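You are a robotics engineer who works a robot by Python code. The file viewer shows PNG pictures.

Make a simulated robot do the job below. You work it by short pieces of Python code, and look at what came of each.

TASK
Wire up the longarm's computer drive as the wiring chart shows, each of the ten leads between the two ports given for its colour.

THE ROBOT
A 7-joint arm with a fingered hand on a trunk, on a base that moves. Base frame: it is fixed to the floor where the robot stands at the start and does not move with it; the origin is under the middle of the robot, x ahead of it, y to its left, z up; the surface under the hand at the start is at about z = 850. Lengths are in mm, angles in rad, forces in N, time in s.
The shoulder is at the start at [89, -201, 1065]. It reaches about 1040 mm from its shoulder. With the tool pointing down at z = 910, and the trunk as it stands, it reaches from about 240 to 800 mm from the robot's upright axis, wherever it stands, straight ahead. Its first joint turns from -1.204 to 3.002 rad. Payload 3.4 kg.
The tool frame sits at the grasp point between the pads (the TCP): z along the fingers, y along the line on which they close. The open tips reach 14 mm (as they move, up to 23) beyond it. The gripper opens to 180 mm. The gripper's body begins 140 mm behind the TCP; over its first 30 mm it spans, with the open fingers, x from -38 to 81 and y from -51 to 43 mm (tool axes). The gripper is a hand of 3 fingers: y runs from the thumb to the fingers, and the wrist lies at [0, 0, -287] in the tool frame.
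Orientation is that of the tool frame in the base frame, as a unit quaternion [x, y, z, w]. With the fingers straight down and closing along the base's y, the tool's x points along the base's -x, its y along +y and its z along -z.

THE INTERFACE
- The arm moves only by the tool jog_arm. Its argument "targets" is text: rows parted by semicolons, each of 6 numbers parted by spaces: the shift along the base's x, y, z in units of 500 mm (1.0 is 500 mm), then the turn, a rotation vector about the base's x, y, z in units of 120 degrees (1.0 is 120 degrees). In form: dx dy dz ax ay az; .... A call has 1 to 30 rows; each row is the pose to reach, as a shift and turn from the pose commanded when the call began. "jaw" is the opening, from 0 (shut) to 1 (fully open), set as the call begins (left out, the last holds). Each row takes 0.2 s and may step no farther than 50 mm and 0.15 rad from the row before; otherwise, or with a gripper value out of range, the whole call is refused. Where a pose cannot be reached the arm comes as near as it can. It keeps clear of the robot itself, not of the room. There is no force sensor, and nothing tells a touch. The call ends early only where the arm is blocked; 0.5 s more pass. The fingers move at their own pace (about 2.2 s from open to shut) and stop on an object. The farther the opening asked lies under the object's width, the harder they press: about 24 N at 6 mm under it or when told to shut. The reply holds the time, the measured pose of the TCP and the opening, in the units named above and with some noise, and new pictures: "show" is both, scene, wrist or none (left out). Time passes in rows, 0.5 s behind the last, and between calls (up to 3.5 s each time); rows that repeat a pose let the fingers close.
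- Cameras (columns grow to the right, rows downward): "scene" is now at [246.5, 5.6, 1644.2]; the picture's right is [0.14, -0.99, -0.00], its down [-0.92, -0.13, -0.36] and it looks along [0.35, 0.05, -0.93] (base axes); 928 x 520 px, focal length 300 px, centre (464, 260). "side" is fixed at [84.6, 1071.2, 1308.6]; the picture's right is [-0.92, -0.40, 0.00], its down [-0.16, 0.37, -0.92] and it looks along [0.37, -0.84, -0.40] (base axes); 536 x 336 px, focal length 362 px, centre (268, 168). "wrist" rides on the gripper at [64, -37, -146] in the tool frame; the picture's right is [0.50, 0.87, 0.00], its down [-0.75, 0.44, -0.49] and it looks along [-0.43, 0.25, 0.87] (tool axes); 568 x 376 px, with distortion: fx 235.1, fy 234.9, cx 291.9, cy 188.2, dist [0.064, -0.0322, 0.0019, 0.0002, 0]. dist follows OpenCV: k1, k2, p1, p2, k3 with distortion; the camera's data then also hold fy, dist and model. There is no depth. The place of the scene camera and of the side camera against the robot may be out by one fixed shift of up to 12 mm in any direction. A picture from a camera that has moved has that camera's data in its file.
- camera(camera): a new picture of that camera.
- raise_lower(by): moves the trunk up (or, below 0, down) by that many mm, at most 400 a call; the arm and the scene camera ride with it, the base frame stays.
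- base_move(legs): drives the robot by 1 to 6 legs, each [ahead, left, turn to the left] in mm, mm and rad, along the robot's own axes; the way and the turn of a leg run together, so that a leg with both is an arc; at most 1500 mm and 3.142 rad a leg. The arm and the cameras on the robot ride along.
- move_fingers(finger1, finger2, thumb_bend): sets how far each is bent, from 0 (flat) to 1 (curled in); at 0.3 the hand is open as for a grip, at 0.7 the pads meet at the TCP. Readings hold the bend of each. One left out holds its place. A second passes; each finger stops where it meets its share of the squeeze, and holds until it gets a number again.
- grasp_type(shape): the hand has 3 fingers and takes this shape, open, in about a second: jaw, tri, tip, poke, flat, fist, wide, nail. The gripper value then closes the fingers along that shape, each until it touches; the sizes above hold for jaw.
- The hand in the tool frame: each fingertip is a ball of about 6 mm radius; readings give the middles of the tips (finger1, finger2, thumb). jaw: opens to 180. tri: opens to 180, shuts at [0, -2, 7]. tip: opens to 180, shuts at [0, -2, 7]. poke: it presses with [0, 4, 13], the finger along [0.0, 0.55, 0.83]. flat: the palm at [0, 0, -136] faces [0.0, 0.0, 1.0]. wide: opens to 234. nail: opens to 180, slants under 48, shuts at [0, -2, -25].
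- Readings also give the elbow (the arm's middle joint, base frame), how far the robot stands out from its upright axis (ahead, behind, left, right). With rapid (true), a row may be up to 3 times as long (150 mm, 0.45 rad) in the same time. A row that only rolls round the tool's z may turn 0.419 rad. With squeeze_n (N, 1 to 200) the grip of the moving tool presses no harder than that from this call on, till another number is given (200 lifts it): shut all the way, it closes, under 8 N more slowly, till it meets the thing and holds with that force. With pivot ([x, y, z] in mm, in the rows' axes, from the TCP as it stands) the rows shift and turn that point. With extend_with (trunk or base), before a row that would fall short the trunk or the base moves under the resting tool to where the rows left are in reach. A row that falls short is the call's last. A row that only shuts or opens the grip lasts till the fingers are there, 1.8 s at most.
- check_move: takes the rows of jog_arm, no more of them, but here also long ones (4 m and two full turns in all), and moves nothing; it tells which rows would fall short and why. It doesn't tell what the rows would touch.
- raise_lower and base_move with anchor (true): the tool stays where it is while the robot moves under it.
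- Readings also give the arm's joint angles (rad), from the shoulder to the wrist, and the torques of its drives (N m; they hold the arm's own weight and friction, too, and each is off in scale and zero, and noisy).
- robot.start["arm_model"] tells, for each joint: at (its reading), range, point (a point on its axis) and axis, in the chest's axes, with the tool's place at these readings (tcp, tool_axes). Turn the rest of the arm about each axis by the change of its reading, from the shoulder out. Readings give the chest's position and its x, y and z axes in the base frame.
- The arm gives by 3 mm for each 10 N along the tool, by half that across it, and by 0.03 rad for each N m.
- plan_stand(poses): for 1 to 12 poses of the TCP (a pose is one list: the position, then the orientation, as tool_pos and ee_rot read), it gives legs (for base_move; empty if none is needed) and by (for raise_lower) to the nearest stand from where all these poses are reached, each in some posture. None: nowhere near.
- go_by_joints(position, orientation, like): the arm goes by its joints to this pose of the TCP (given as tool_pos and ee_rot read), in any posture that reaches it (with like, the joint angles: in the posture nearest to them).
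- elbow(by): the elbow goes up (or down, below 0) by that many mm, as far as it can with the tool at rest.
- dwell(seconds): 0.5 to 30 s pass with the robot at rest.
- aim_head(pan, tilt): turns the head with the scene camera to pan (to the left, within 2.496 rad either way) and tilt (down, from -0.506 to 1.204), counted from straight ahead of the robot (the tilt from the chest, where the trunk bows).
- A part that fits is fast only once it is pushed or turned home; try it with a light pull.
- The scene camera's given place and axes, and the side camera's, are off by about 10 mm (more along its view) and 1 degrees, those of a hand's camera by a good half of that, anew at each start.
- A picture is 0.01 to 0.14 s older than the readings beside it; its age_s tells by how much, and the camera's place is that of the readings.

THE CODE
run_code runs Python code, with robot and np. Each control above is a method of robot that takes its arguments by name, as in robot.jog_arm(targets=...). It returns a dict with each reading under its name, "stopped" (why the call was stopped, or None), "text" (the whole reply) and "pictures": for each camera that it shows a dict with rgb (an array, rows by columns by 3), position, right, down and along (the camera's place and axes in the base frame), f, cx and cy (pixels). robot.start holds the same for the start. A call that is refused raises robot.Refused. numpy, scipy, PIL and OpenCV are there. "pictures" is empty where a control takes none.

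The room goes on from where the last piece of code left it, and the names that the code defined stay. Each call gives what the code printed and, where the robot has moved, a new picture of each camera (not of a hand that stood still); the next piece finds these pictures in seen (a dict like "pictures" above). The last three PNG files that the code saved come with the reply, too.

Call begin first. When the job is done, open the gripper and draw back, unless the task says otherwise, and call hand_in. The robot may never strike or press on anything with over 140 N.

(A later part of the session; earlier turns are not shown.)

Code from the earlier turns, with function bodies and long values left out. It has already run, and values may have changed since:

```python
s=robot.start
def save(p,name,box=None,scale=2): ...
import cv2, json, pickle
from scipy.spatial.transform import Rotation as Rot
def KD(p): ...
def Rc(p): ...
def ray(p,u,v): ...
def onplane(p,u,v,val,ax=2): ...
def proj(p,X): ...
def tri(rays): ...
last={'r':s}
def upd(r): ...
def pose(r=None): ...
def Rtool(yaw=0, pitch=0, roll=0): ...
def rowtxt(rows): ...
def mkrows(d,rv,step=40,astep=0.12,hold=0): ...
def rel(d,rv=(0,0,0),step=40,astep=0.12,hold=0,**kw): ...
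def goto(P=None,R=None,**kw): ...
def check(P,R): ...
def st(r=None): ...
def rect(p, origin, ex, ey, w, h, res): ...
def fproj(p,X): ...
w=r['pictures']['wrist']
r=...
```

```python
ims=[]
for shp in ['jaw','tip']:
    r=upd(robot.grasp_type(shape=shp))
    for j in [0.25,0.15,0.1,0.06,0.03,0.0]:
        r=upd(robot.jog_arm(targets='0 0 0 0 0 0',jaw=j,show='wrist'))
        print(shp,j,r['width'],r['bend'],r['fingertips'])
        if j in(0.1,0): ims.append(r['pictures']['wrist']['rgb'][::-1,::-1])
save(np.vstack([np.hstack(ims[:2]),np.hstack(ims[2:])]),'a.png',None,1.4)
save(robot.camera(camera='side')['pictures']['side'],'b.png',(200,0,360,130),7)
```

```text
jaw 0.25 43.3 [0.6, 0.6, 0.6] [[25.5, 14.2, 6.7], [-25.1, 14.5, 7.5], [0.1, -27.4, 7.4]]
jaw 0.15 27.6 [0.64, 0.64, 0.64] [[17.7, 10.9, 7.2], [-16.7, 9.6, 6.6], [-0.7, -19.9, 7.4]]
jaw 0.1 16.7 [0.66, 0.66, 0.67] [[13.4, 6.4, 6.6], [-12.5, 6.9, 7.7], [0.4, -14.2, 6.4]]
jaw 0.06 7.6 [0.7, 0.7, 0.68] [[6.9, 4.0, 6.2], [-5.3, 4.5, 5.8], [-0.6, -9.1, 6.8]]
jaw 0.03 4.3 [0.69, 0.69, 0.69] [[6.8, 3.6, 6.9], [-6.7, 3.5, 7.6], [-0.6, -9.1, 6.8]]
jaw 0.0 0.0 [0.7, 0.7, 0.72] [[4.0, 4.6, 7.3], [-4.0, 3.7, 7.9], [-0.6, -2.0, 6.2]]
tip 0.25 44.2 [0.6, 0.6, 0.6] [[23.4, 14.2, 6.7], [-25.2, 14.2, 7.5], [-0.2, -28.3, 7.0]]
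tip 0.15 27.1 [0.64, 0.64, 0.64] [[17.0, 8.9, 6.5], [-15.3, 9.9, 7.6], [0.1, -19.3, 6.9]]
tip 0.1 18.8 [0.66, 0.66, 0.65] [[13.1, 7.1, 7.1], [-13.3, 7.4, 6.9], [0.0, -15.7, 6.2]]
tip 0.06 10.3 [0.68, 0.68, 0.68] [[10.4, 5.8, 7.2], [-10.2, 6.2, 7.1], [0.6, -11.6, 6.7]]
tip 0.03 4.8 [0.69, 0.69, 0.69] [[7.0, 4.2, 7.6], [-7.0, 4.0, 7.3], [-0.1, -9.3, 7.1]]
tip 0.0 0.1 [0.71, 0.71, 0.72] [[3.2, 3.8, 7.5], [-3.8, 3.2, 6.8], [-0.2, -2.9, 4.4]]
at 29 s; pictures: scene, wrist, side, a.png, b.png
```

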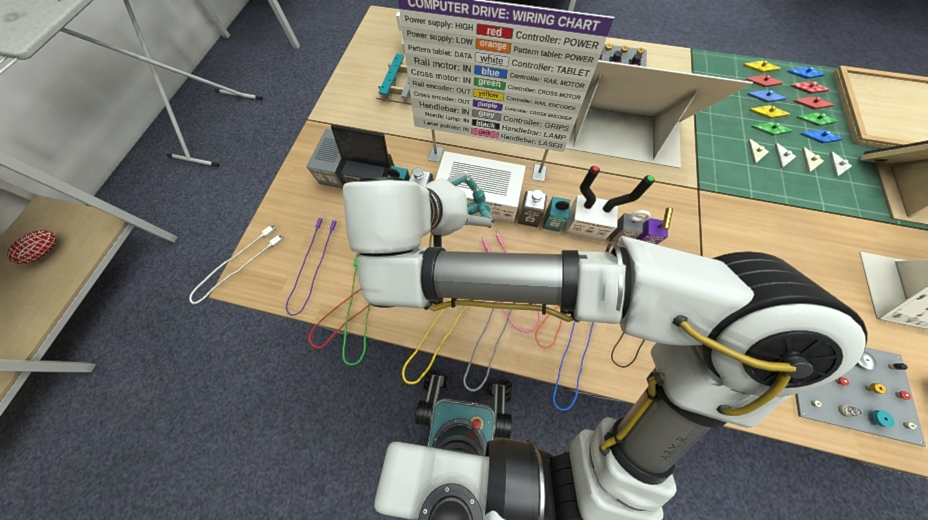

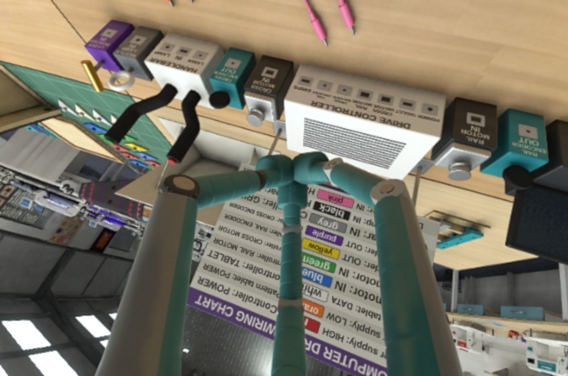

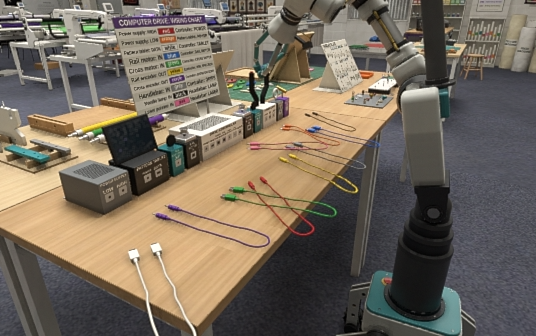

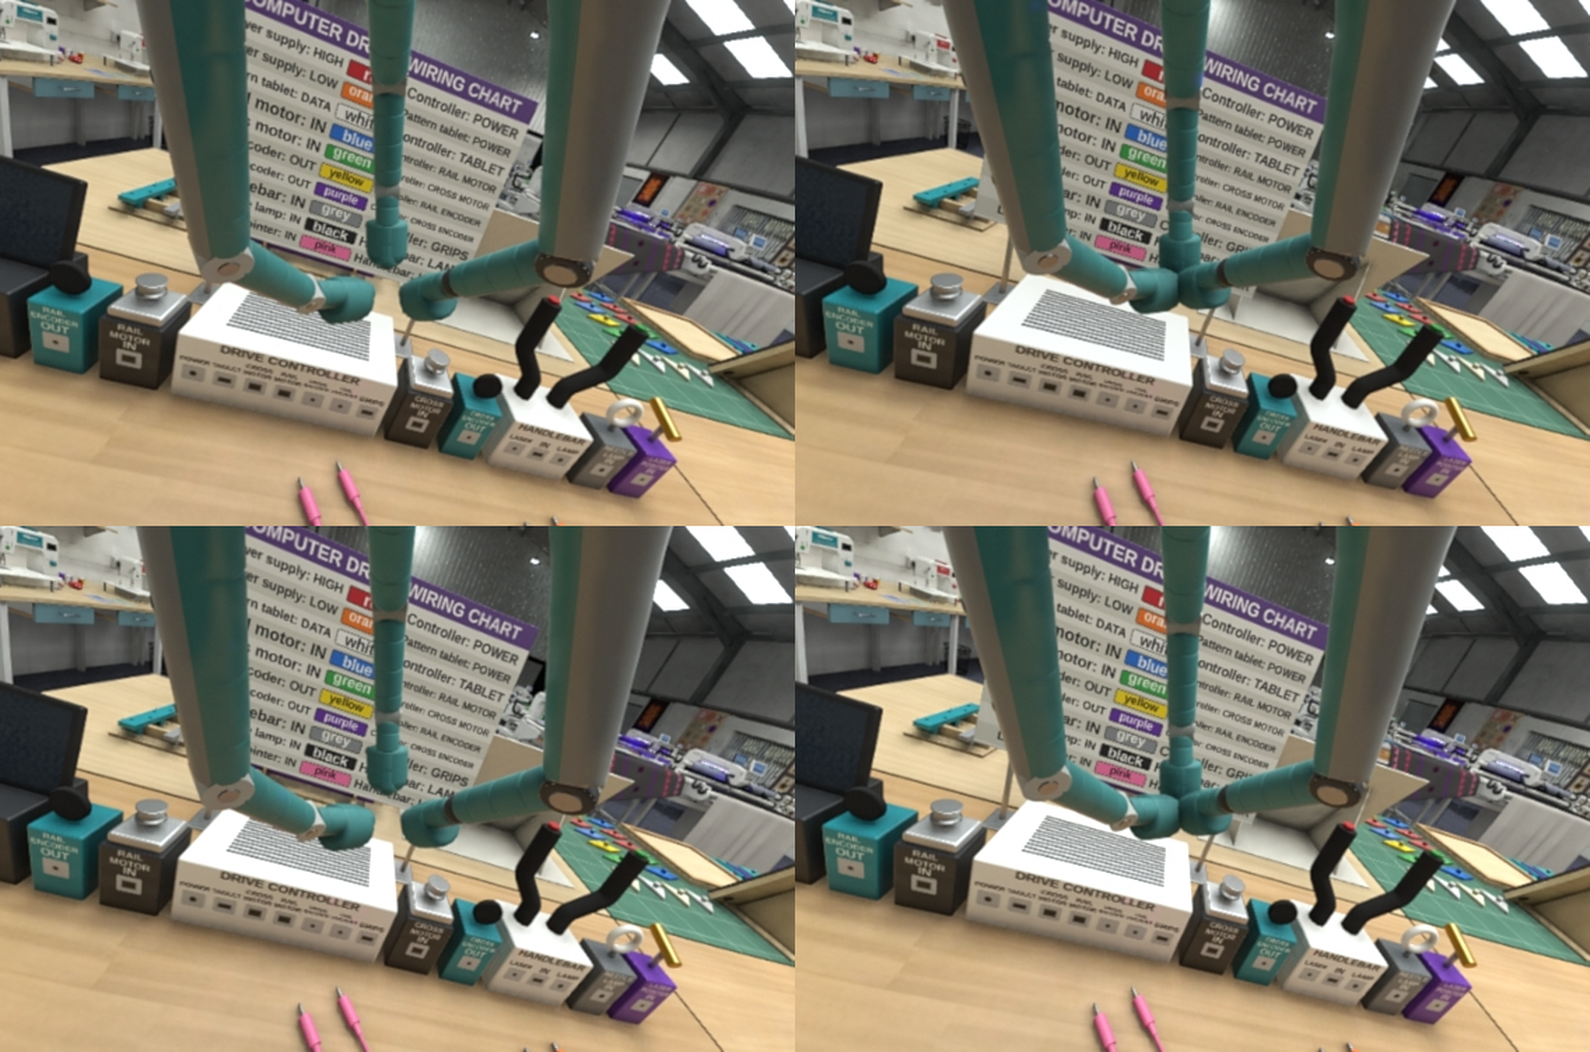

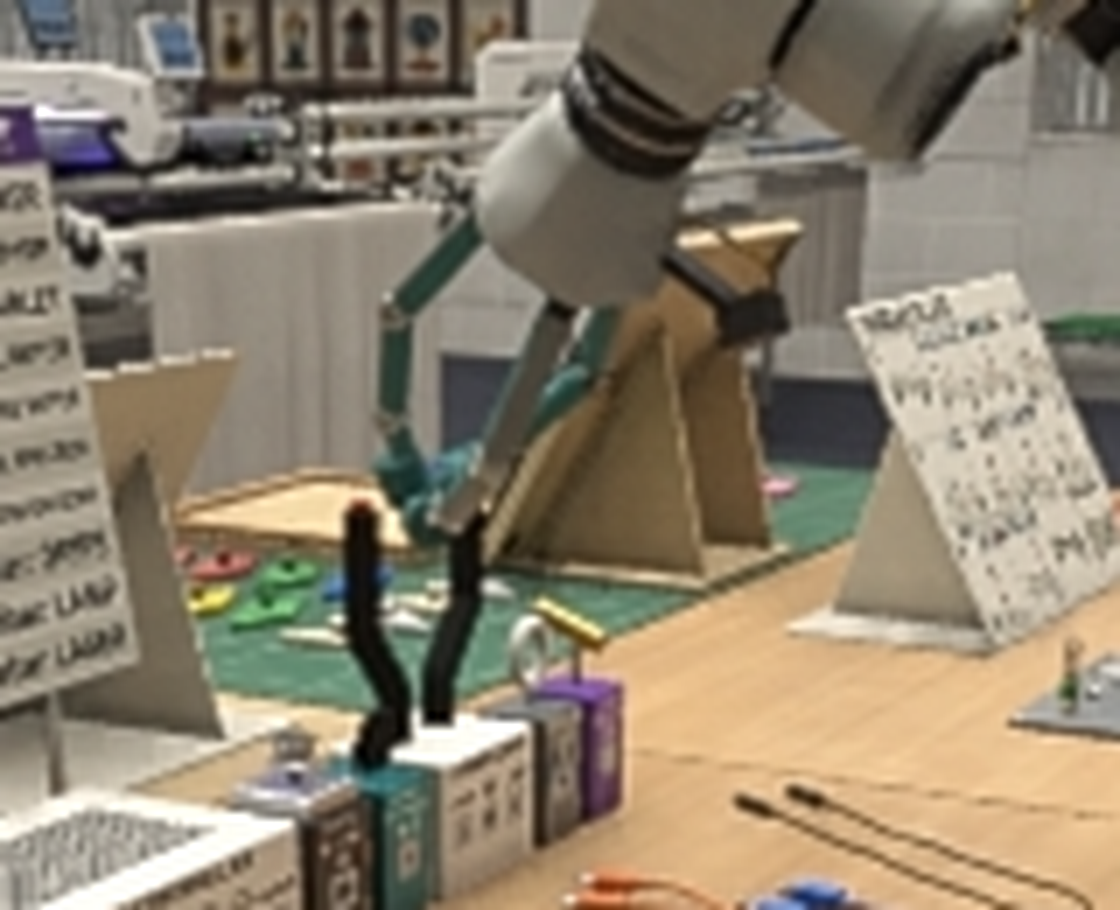

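```python
def toolcam(r):
    w=r['pictures']['wrist']; P,R=pose(r); M=R.as_matrix()
    q=dict(w); q['position']=M.T@(w['position']-P)
    for k in('right','down','along'): q[k]=M.T@w[k]
    return q
def grid(im,x0,y0,res,step=10,sx=1,sy=1,col=(255,255,0)):
    im=im.copy();H,W=im.shape[:2]
    ov=im.copy()
    xs=np.arange(np.ceil(min(x0,x0+sx*W/res)/step)*step,max(x0,x0+sx*W/res),step)
    ys=np.arange(np.ceil(min(y0,y0+sy*H/res)/step)*step,max(y0,y0+sy*H/res),step)
    for x in xs:
        u=int(round((x-x0)*sx*res-.5)); cv2.line(ov,(u,0),(u,H),col,1)
    for y in ys:
        v=int(round((y-y0)*sy*res-.5)); cv2.line(ov,(0,v),(W,v),col,1)
    im=cv2.addWeighted(im,0.7,ov,0.3,0)
    for x in xs:
        u=int(round((x-x0)*sx*res)); cv2.putText(im,'%g'%x,(u-8,10),0,0.35,(255,0,0),1,cv2.LINE_AA)
    for y in ys:
        v=int(round((y-y0)*sy*res)); cv2.putText(im,'%g'%y,(0,v+3),0,0.35,(255,0,0),1,cv2.LINE_AA)
    return im
ims=[]
for shp,j in [('jaw',0.06),('jaw',0.12),('nail',0.1)]:
    if last['r']['shape']!=shp: r=upd(robot.grasp_type(shape=shp))
    r=upd(robot.jog_arm(targets='0 0 0 0 0 0',jaw=j,show='wrist'))
    q=toolcam(r); print(r['width'],r['fingertips'],q['position'],q['along'])
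    im=rect(q,[0,-90,-110],[0,1,0],[0,0,1],110,140,4.5)
    ims.append(grid(im,-90,-110,4.5))
save(np.hstack(ims),'a.png',None,1)
```

```text
8.8 [[10.6, 5.7, 8.0], [-9.7, 6.1, 7.7], [0.3, -12.1, 8.1]] [  63.53  -37.28 -146.99] [-0.43  0.25  0.87]
19.9 [[15.1, 8.9, 7.7], [-15.0, 8.9, 8.1], [-0.2, -17.1, 7.9]] [  63.53  -37.28 -146.99] [-0.43  0.25  0.87]
16.8 [[13.3, 7.1, -23.8], [-13.4, 7.8, -24.6], [0.3, -15.1, -23.8]] [  63.53  -37.28 -146.99] [-0.43  0.25  0.87]
at 38 s; pictures: scene, wrist, side, a.png
```

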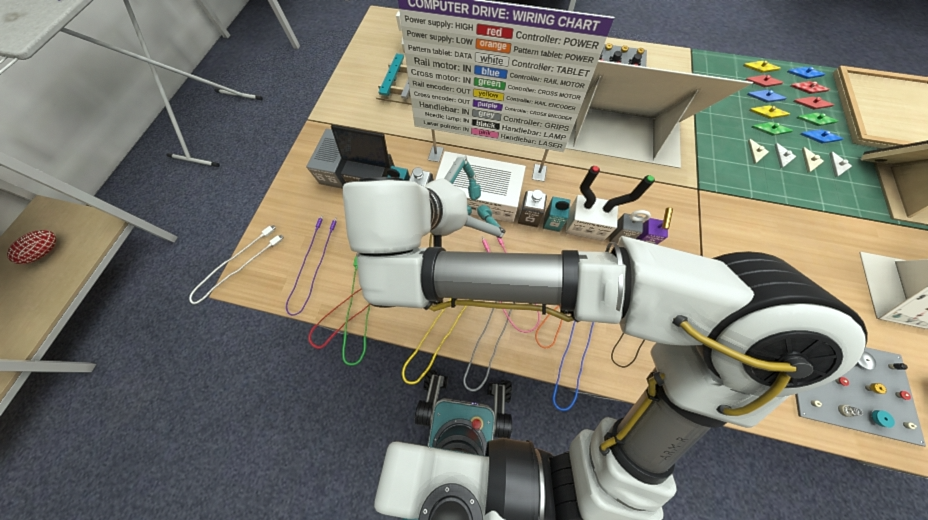

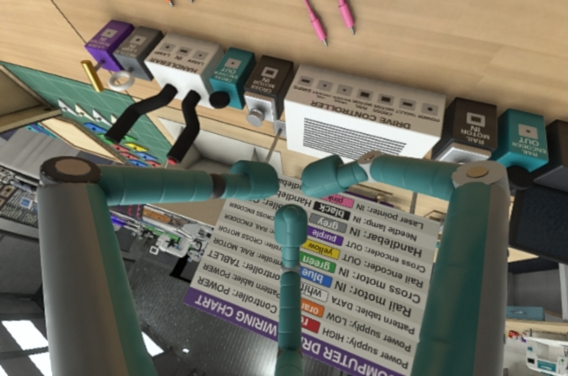

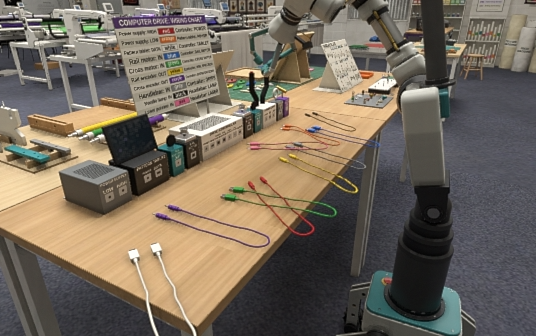

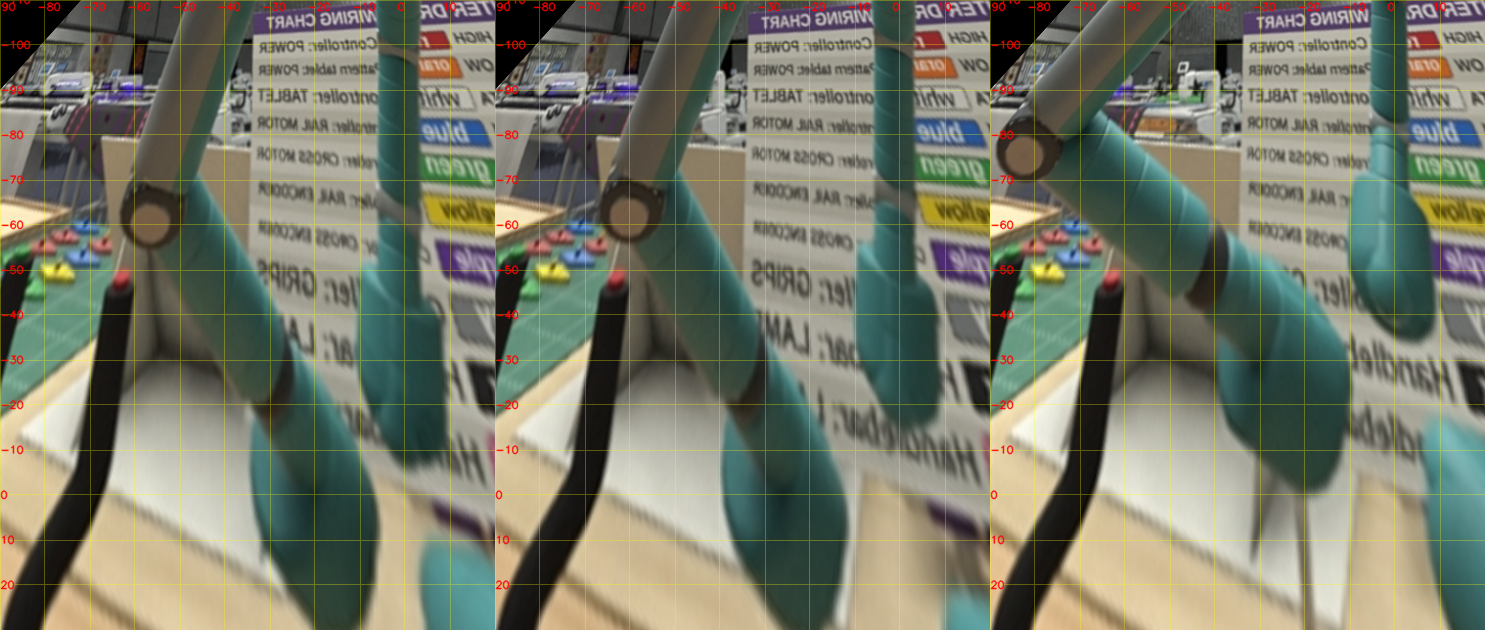

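```python
r=upd(robot.grasp_type(shape='jaw'))
r=upd(robot.jog_arm(targets='0 0 0 0 0 0',jaw=0.1))
def Raxes(z,y):
    z=np.array(z,float);z/=np.linalg.norm(z);y=np.array(y,float);y-=z*(y@z);y/=np.linalg.norm(y)
    return Rot.from_matrix(np.stack([np.cross(y,z),y,z],1))
for P,R in [([450,100,1450],Raxes([0.3,1,0],[-1,0,0])),([450,100,1450],Raxes([0.3,1,0],[0,0,1])),([480,60,1450],Raxes([0.5,1,0.2],[-1,0,0.5])),([480,60,1450],Raxes([0.5,1,0.2],[-1,0,-0.7]))]:
    print(check(P,R))
```

```text
every row is in reach
fingertips at the last pose, as now bent (base frame): [[444.0, 110.0, 1438.0], [444.0, 109.0, 1464.0], [465.0, 103.0, 1451.0]]
every row is in reach
fingertips at the last pose, as now bent (base frame): [[439.0, 111.0, 1458.0], [463.0, 104.0, 1458.0], [451.0, 107.0, 1436.0]]
every row is in reach
fingertips at the last pose, as now bent (base frame): [[471.0, 74.0, 1445.0], [482.0, 64.0, 1466.0], [494.0, 62.0, 1444.0]]
every row is in reach
fingertips at the last pose, as now bent (base frame): [[485.0, 69.0, 1438.0], [470.0, 72.0, 1459.0], [492.0, 60.0, 1460.0]]
at 42 s; pictures: scene, wrist, side
```

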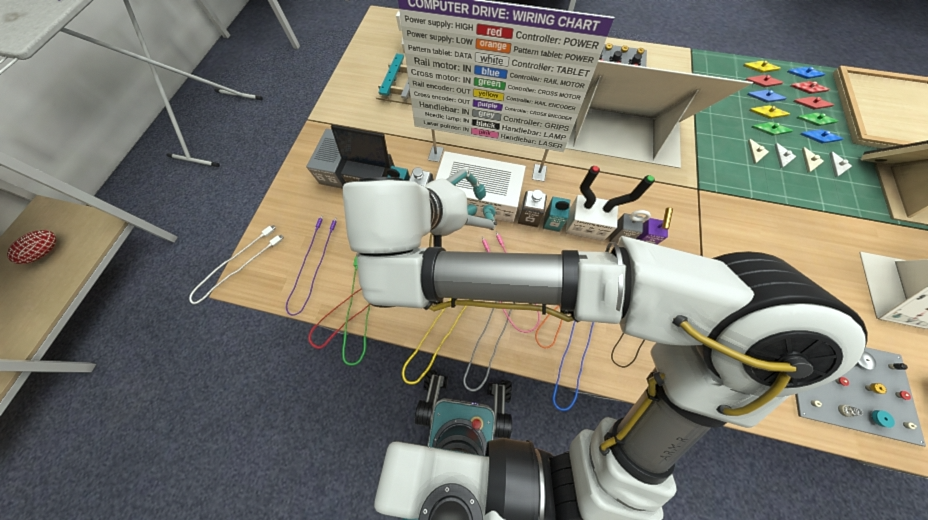

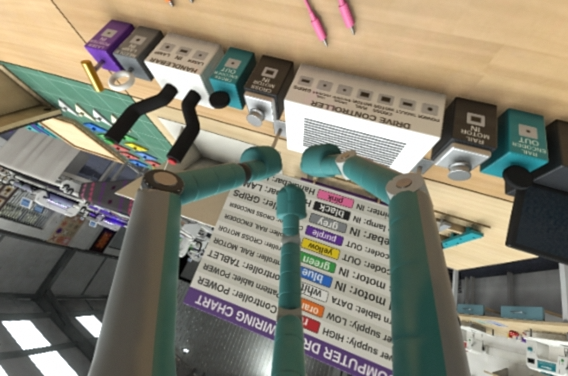

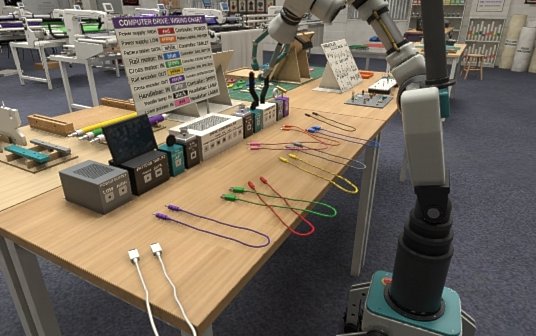

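```python
P=[430,20,1470];R=Raxes([0.1,1,0.1],[-1,0,-1])
print(check(P,R))
r=goto([520,20,1300],None); 
r=goto(P,R,show='scene'); st()
def toolview(r,cam='scene'):
    w=r['pictures'][cam]; P,R=pose(r); M=R.as_matrix()
    q=dict(w); q['position']=M.T@(w['position']-P)
    for k in('right','down','along'): q[k]=M.T@w[k]
    return q
q=toolview(r); print(q['position'],r['fingertips'])
im=rect(q,[0,-90,-160],[0,1,0],[0,0,1],180,190,5)
save(grid(im,-90,-160,5),'a.png',None,1)
```

```text
would fall short: row 1 (row 1: joint 4, 6 at its end (1 is at the shoulder); short by 199.0 mm and 1.361 rad; another posture of the arm reaches the last pose; with extend_with the robot looks for a place from which the rows are in reach)
fingertips at the last pose, as now bent (base frame): [[434.0, 29.0, 1457.0], [416.0, 29.0, 1476.0], [440.0, 26.0, 1482.0]]
t 47.9 pos [429.7, 18.9, 1469.9] q [-0.604, 0.287, 0.253, 0.699] w 18.1 J [2.004, 0.85, -0.604, 2.058, 2.145, -0.735, -2.129] base [2.2, -1.4, 0.002] elbow [342.9, -477.9, 1155.7]
[-265.63    5.89  -15.94] [[12.7, 7.8, 6.4], [-13.0, 7.1, 7.1], [0.4, -15.2, 6.6]]
at 48 s; pictures: scene, wrist, side, a.png
```

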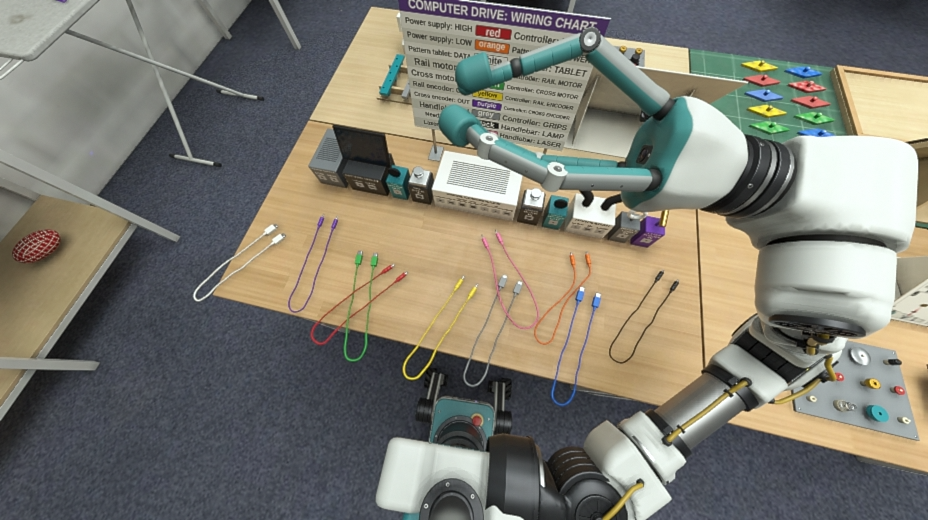

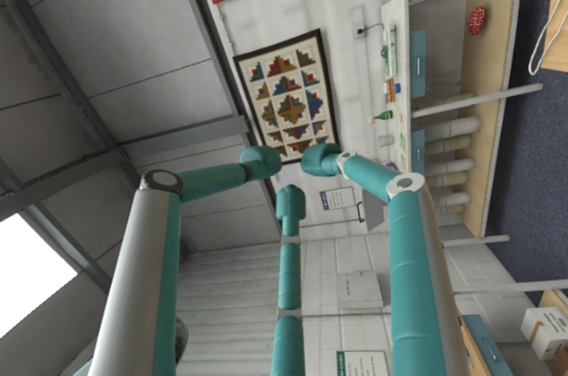

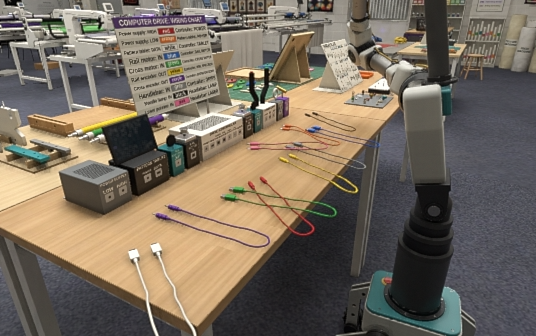

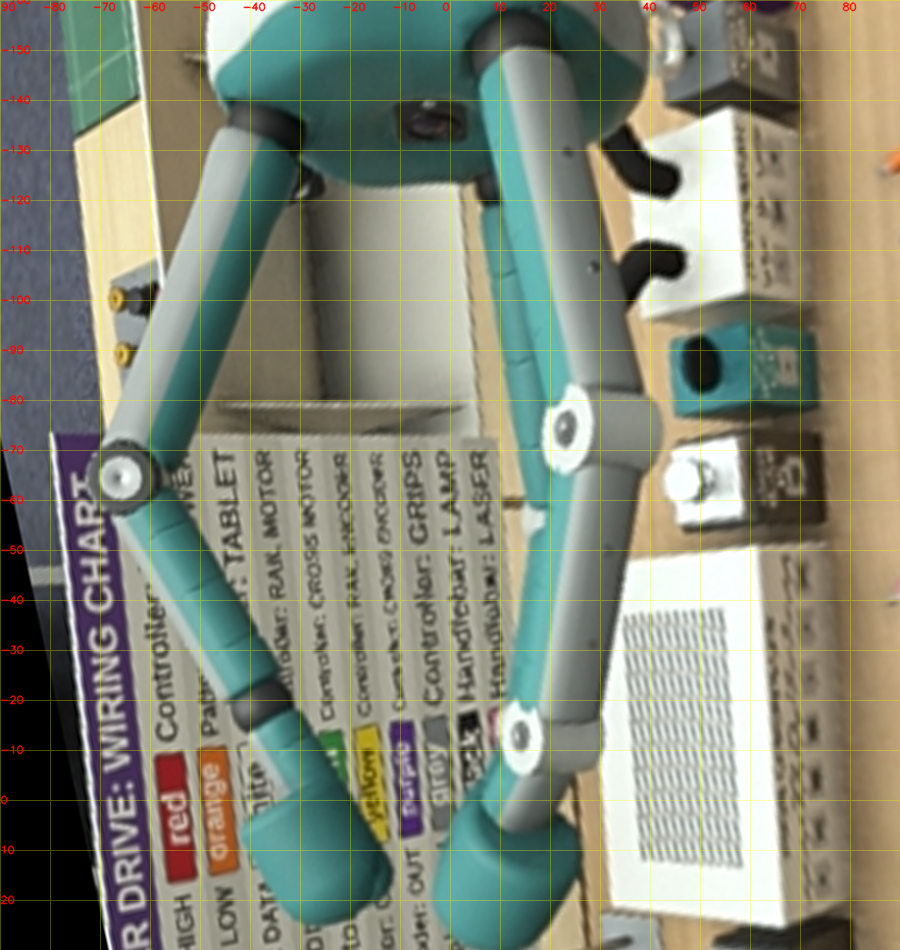

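```python
overview=seen['scene']
P=[375,25,1510]
t=check(P,R); print(t)
assert 'every row' in t
r=goto(P,R,show='scene'); st()
ims=[]
def prof():
    r=upd(robot.camera(camera='scene')) ; 
    q=toolview(r); print(q['position'],r['fingertips'])
    im=rect(q,[0,-70,-70],[0,1,0],[0,0,1],110,110,6)
    ims.append(grid(im,-70,-70,6))
prof()
r=upd(robot.jog_arm(targets='0 0 0 0 0 0',jaw=0.22)); prof()
r=upd(robot.grasp_type(shape='nail'))
r=upd(robot.jog_arm(targets='0 0 0 0 0 0',jaw=0.1)); prof()
r=upd(robot.grasp_type(shape='poke')); prof()
save(np.vstack([np.hstack(ims[:2]),np.hstack(ims[2:])]),'a.png',None,1)
```

```text
every row is in reach
fingertips at the last pose, as now bent (base frame): [[380.0, 34.0, 1497.0], [362.0, 34.0, 1515.0], [386.0, 31.0, 1521.0]]
t 49.6 pos [374.7, 25.1, 1510.8] q [-0.606, 0.29, 0.249, 0.697] w 18.1 J [2.129, 0.84, -0.611, 2.072, 2.096, -0.749, -1.958] base [2.1, -1.4, 0.002] elbow [327.1, -474.2, 1193.9]
Traceback (most recent call last):
  File "code10", line 13, in <module>
    prof()
    ~~~~^^
  File "code10", line 10, in prof
    q=toolview(r); print(q['position'],r['fingertips'])
  File "code9", line 7, in toolview
    w=r['pictures'][cam]; P,R=pose(r); M=R.as_matrix()
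                              ~~~~^^^
  File "code3", line 9, in pose
    return np.array(r['tool_pos'],float),Rot.from_quat(r['ee_rot'])
                    ~^^^^^^^^^^^^
KeyError: 'tool_pos'
at 50 s; pictures: scene, wrist, side
```

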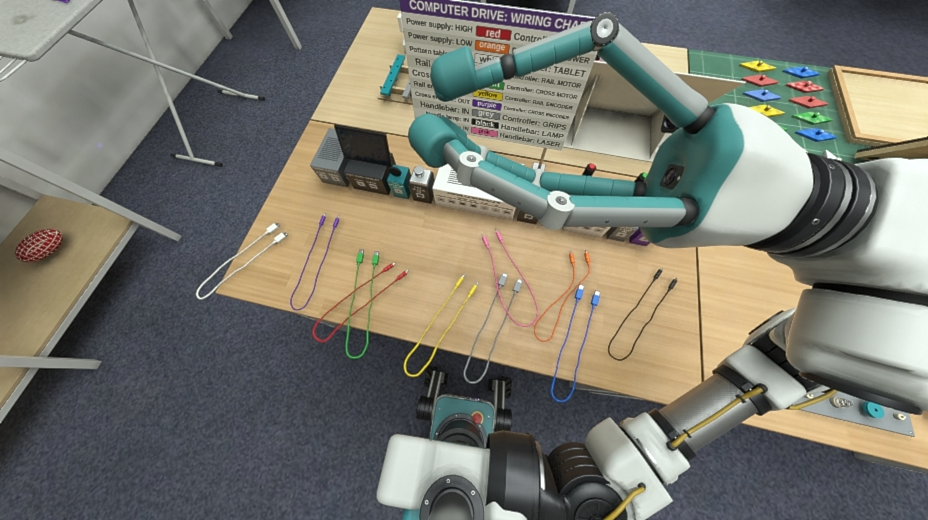

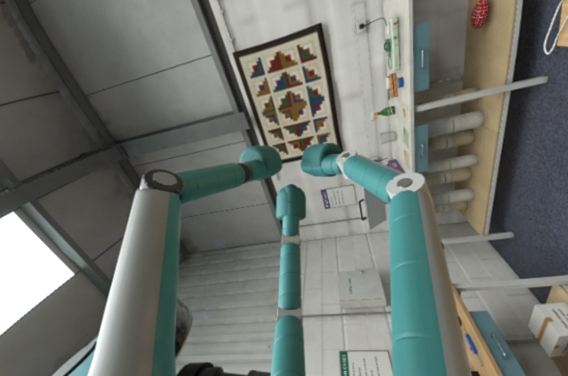

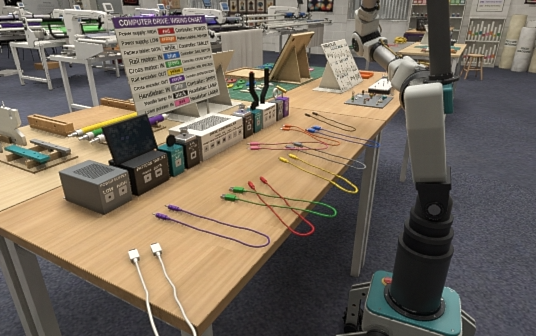

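```python
def still(show='wrist',**kw):
    return upd(robot.jog_arm(targets='0 0 0 0 0 0',show=show,**kw))
ims=[]
def prof():
    r=still('scene')
    q=toolview(r); print(q['position'],r['fingertips'])
    im=rect(q,[0,-70,-70],[0,1,0],[0,0,1],110,110,6)
    ims.append(grid(im,-70,-70,6))
prof()
r=upd(robot.jog_arm(targets='0 0 0 0 0 0',jaw=0.22)); prof()
r=upd(robot.grasp_type(shape='nail'))
r=upd(robot.jog_arm(targets='0 0 0 0 0 0',jaw=0.1)); prof()
r=upd(robot.grasp_type(shape='poke')); prof()
save(np.vstack([np.hstack(ims[:2]),np.hstack(ims[2:])]),'a.png',None,1)
```

```text
[-206.72   -4.66  -24.29] [[12.7, 7.8, 6.4], [-13.0, 7.1, 7.1], [0.4, -15.2, 6.6]]
[-206.72   -4.66  -24.29] [[22.2, 13.7, 7.9], [-22.8, 13.3, 7.4], [0.2, -25.5, 6.8]]
[-206.65   -4.73  -24.28] [[13.0, 8.4, -25.1], [-13.7, 7.5, -25.4], [0.9, -14.9, -24.9]]
[-206.72   -4.66  -24.29] [[13.2, 8.2, -45.8], [-14.1, 7.6, -46.2], [-0.1, 0.4, 6.7]]
at 57 s; pictures: scene, wrist, side, a.png
```

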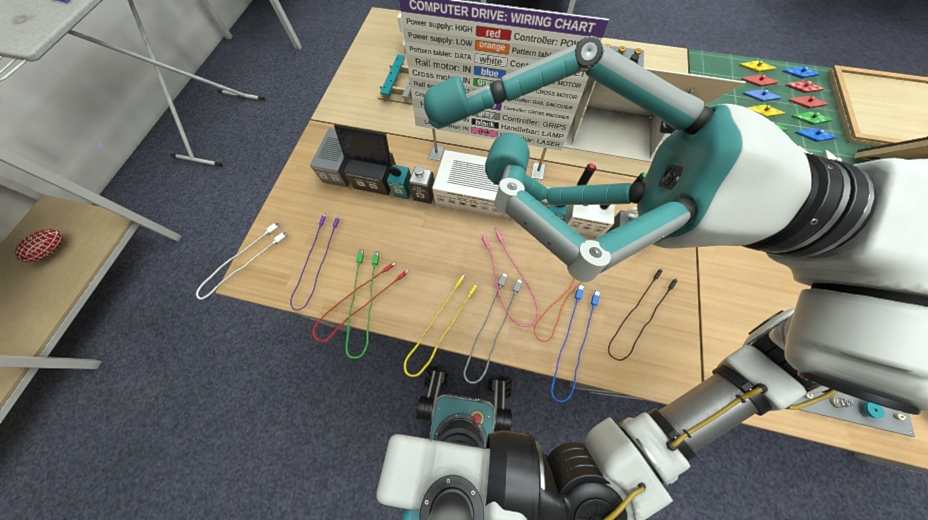

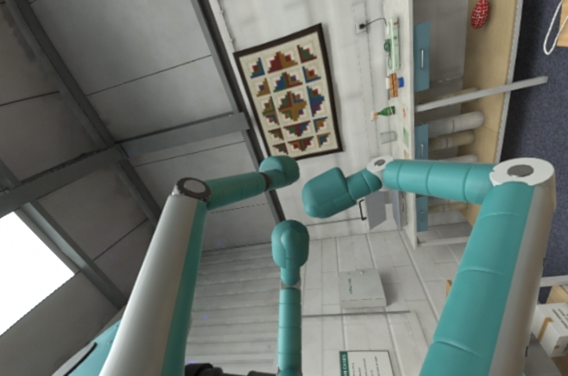

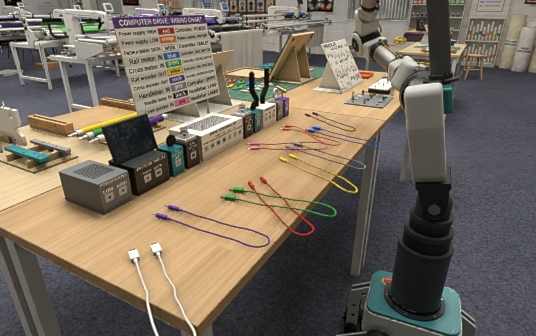

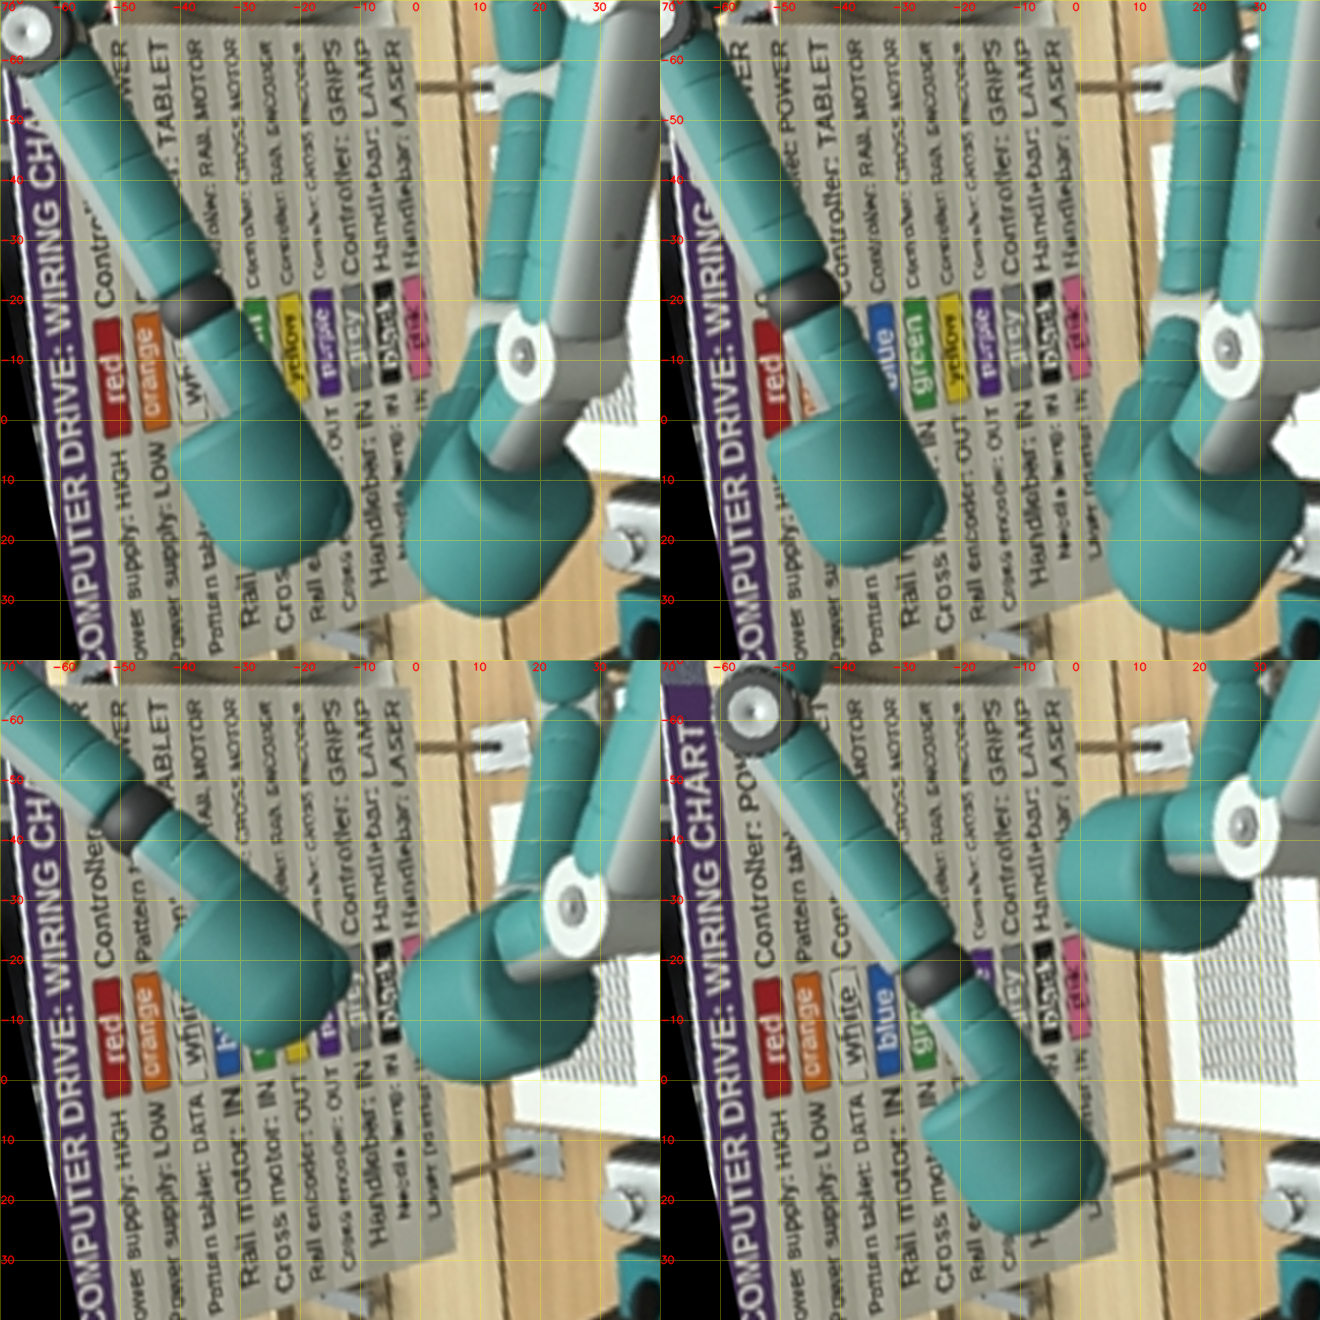

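```python
def safe(P,R,**kw):
    t=check(P,R)
    if 'every row is in reach' not in t:
        print('CHECK',t); raise RuntimeError('unreachable')
    return goto(P,R,**kw)
r=upd(robot.grasp_type(shape='jaw'))
r=still(None or 'none',jaw=0.3)
r=safe([430,20,1470],R); 
r=safe([520,20,1300],Rtool(-30,40)); st()
r=safe([560,20,1100],Rtool(-34,40)); st()
r=safe([600,40,930],Rtool(-34,35),show='wrist'); st()
save(r['pictures']['wrist']['rgb'][::-1,::-1],'a.png',None,2.5)
```

```text
t 66.9 pos [520.6, 20.3, 1302.1] q [0.243, 0.909, -0.087, 0.328] w 53.2 J [2.789, 0.147, -1.492, 1.587, 1.92, -2.016, 0.316] base [2.1, -1.5, 0.002] elbow [287.6, -227.1, 1405.8]
t 68.7 pos [560.4, 20.3, 1102.4] q [0.274, 0.898, -0.103, 0.327] w 53.2 J [2.592, 0.175, -1.686, 1.97, 1.792, -1.792, 0.679] base [2.2, -1.4, 0.002] elbow [354.0, -235.0, 1351.6]
t 71.2 pos [601.1, 39.5, 927.3] q [0.281, 0.911, -0.085, 0.288] w 53.2 J [2.335, 0.124, -1.883, 2.011, 1.559, -1.592, 0.826] base [2.1, -1.4, 0.002] elbow [415.6, -217.4, 1269.4]
at 71 s; pictures: scene, wrist, side, a.png
```

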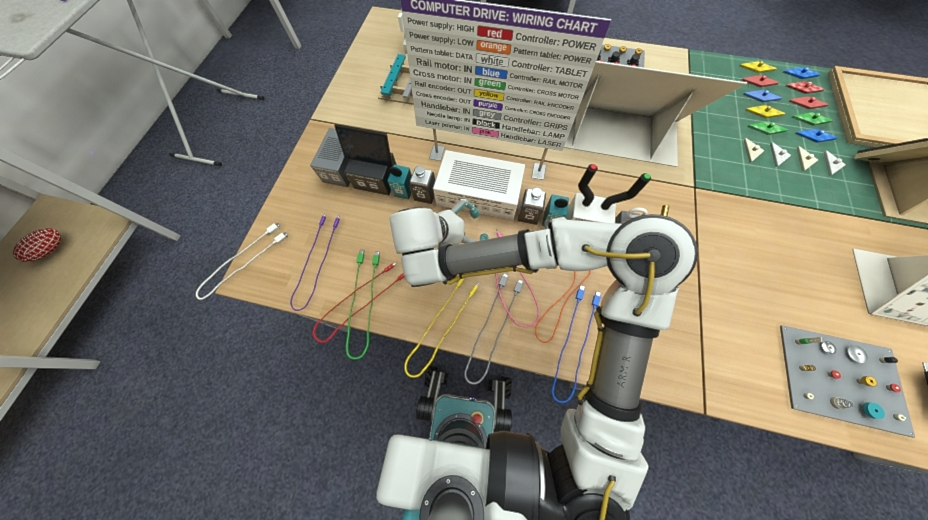

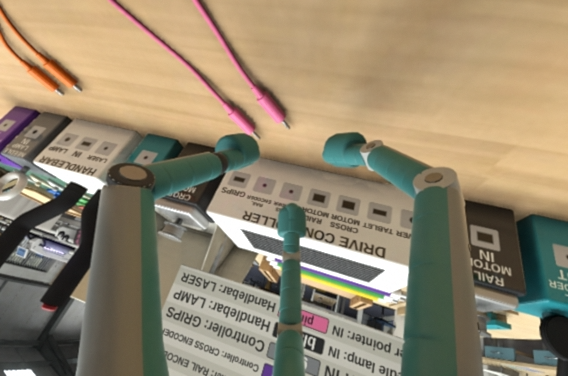

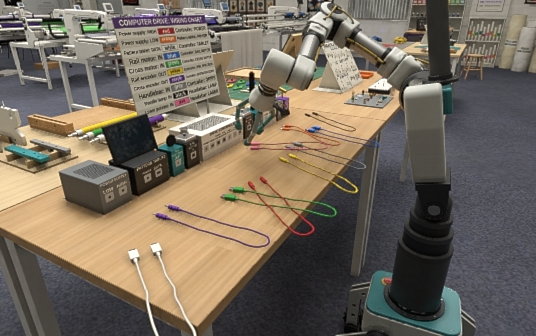

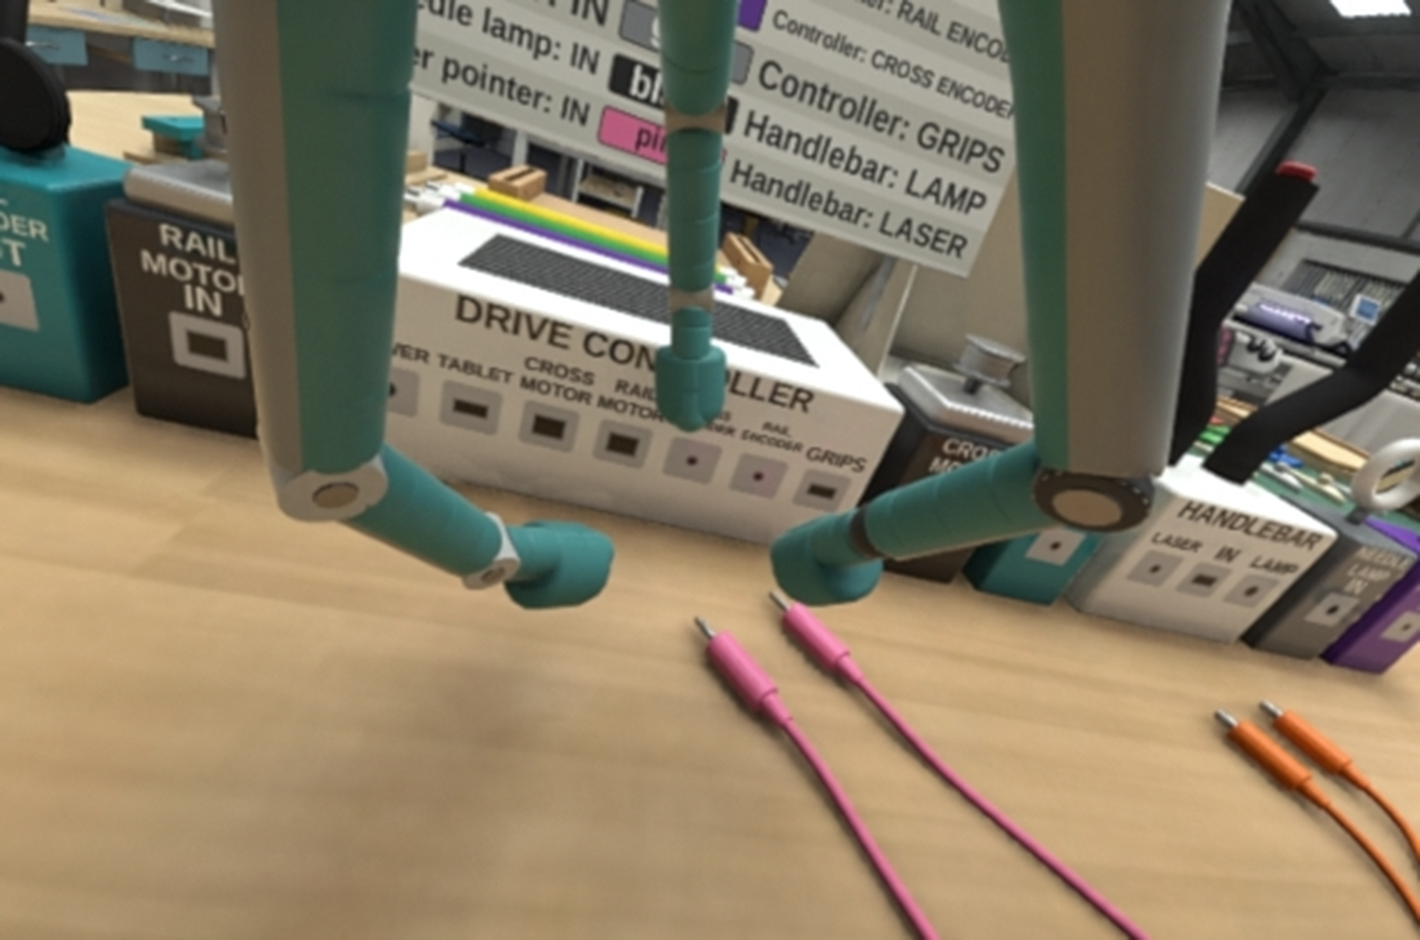

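```python
for i in range(5):
    r=still('wrist'); w=r['pictures']['wrist']
    print(r['tool_pos'],r['ee_rot'],r['joint angles'],w['position'],np.round(w['along'],4).tolist(), r['chest position'])
cal=[]
def snap(store=None):
    r=still('wrist')
    d=dict(r=r,w=r['pictures']['wrist'])
    if store is not None: store.append(d)
    return d
r=still('none',jaw=0.6)
for P,ypr in [([600,40,950],(-34,35,0)),([590,110,960],(-45,35,0)),([600,-30,960],(-15,30,0)),([590,40,1000],(-5,20,0)),([600,40,1000],(-60,25,0)),([600,40,1040],(-34,20,20)),([600,40,1040],(-34,25,-20)),([560,60,1000],(-34,45,0)),([620,60,1020],(-34,5,0)),([610,0,1000],(20,15,0)),([610,60,1000],(-85,15,0))]:
    try:
        safe(P,Rtool(*ypr)); snap(cal); st()
    except RuntimeError: pass
ims=[d['w']['rgb'][::-1,::-1] for d in cal]
while len(ims)%3: ims.append(ims[0]*0)
save(np.vstack([np.hstack(ims[i:i+3]) for i in range(0,len(ims),3)]),'a.png',None,0.9)
```

```text
[601.2, 39.6, 926.9] [0.282, 0.911, -0.086, 0.288] [2.335, 0.124, -1.883, 2.009, 1.559, -1.592, 0.827] [ 468.8   84.8 1010.5] [0.8413, -0.2729, -0.4667] [67.9, -2.6, 1079.0]
[601.2, 39.6, 926.8] [0.282, 0.911, -0.086, 0.288] [2.335, 0.124, -1.883, 2.009, 1.557, -1.592, 0.827] [ 468.8   84.8 1010.5] [0.8412, -0.273, -0.4668] [67.9, -2.6, 1079.0]
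[601.1, 39.7, 926.8] [0.282, 0.911, -0.087, 0.288] [2.335, 0.124, -1.883, 2.009, 1.559, -1.592, 0.827] [ 468.8   84.9 1010.4] [0.8412, -0.2729, -0.4669] [67.9, -2.6, 1079.0]
[601.1, 39.7, 926.8] [0.282, 0.911, -0.087, 0.288] [2.335, 0.124, -1.883, 2.009, 1.559, -1.592, 0.827] [ 468.8   84.9 1010.4] [0.8412, -0.2729, -0.4669] [67.9, -2.6, 1079.0]
[601.1, 39.7, 926.8] [0.282, 0.911, -0.087, 0.288] [2.335, 0.124, -1.883, 2.009, 1.559, -1.592, 0.827] [ 468.8   84.9 1010.5] [0.8412, -0.2729, -0.4668] [67.9, -2.6, 1079.0]
t 74.8 pos [599.6, 40.7, 951.7] q [0.277, 0.912, -0.089, 0.29] w 107.9 J [2.363, 0.127, -1.848, 1.995, 1.592, -1.62, 0.791] base [2.1, -1.4, 0.002] elbow [410.6, -217.2, 1278.4]
t 77.6 pos [591.2, 109.8, 958.6] q [0.365, 0.882, -0.115, 0.276] w 108.3 J [2.356, -0.11, -1.808, 1.702, 1.737, -1.719, 0.897] base [2.1, -1.4, 0.002] elbow [408.8, -126.2, 1274.0]
t 79.8 pos [599.4, -28.6, 960.0] q [0.127, 0.957, -0.032, 0.257] w 108.3 J [2.363, 0.471, -1.826, 2.225, 1.501, -1.487, 0.415] base [2.1, -1.4, 0.002] elbow [386.5, -351.4, 1266.1]
t 81.1 pos [589.1, 37.7, 1001.0] q [0.039, 0.985, -0.009, 0.17] w 108.3 J [2.361, 0.36, -1.682, 1.991, 1.758, -1.491, 0.11] base [2.1, -1.4, 0.002] elbow [394.7, -305.4, 1274.8]
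t 83.7 pos [599.4, 41.2, 999.2] q [0.488, 0.845, -0.108, 0.189] w 108.3 J [2.44, 0.052, -1.831, 1.646, 1.951, -1.702, 0.92] base [2.1, -1.4, 0.002] elbow [393.8, -192.0, 1303.8]
t 85.8 pos [599.7, 41.4, 1040.2] q [0.314, 0.918, 0.112, 0.213] w 108.3 J [2.442, 0.435, -1.714, 2.073, 1.676, -1.367, 0.726] base [2.1, -1.3, 0.002] elbow [371.3, -334.1, 1296.7]
t 87.9 pos [601.0, 38.0, 1039.0] q [0.247, 0.93, -0.224, 0.154] w 108.3 J [2.487, -0.063, -1.876, 1.475, 2.023, -1.829, 0.281] base [2.1, -1.5, 0.002] elbow [380.1, -145.7, 1317.8]
t 89.9 pos [557.5, 60.7, 1001.5] q [0.268, 0.884, -0.111, 0.366] w 108.3 J [2.658, -0.04, -1.932, 2.047, 1.751, -1.524, 0.883] base [2.1, -1.4, 0.002] elbow [336.1, -157.2, 1363.7]
t 92.2 pos [622.4, 59.5, 1019.7] q [0.294, 0.955, -0.016, 0.043] w 108.3 J [2.419, 0.166, -1.775, 1.503, 2.105, -1.571, 0.288] base [2.2, -1.4, 0.002] elbow [402.1, -234.4, 1294.1]
t 94.8 pos [610.9, -0.7, 999.3] q [-0.173, 0.976, 0.025, 0.128] w 108.3 J [2.349, 0.501, -1.7, 1.943, 1.852, -1.407, -0.499] base [2.1, -1.4, 0.002] elbow [380.9, -357.9, 1260.7]
t 98.9 pos [609.5, 61.1, 999.9] q [0.669, 0.732, -0.088, 0.096] w 108.3 J [2.447, -0.009, -1.915, 1.391, 2.183, -1.649, 1.138] base [2.1, -1.4, 0.002] elbow [389.3, -166.5, 1305.7]
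at 99 s; pictures: scene, wrist, side, a.png
```

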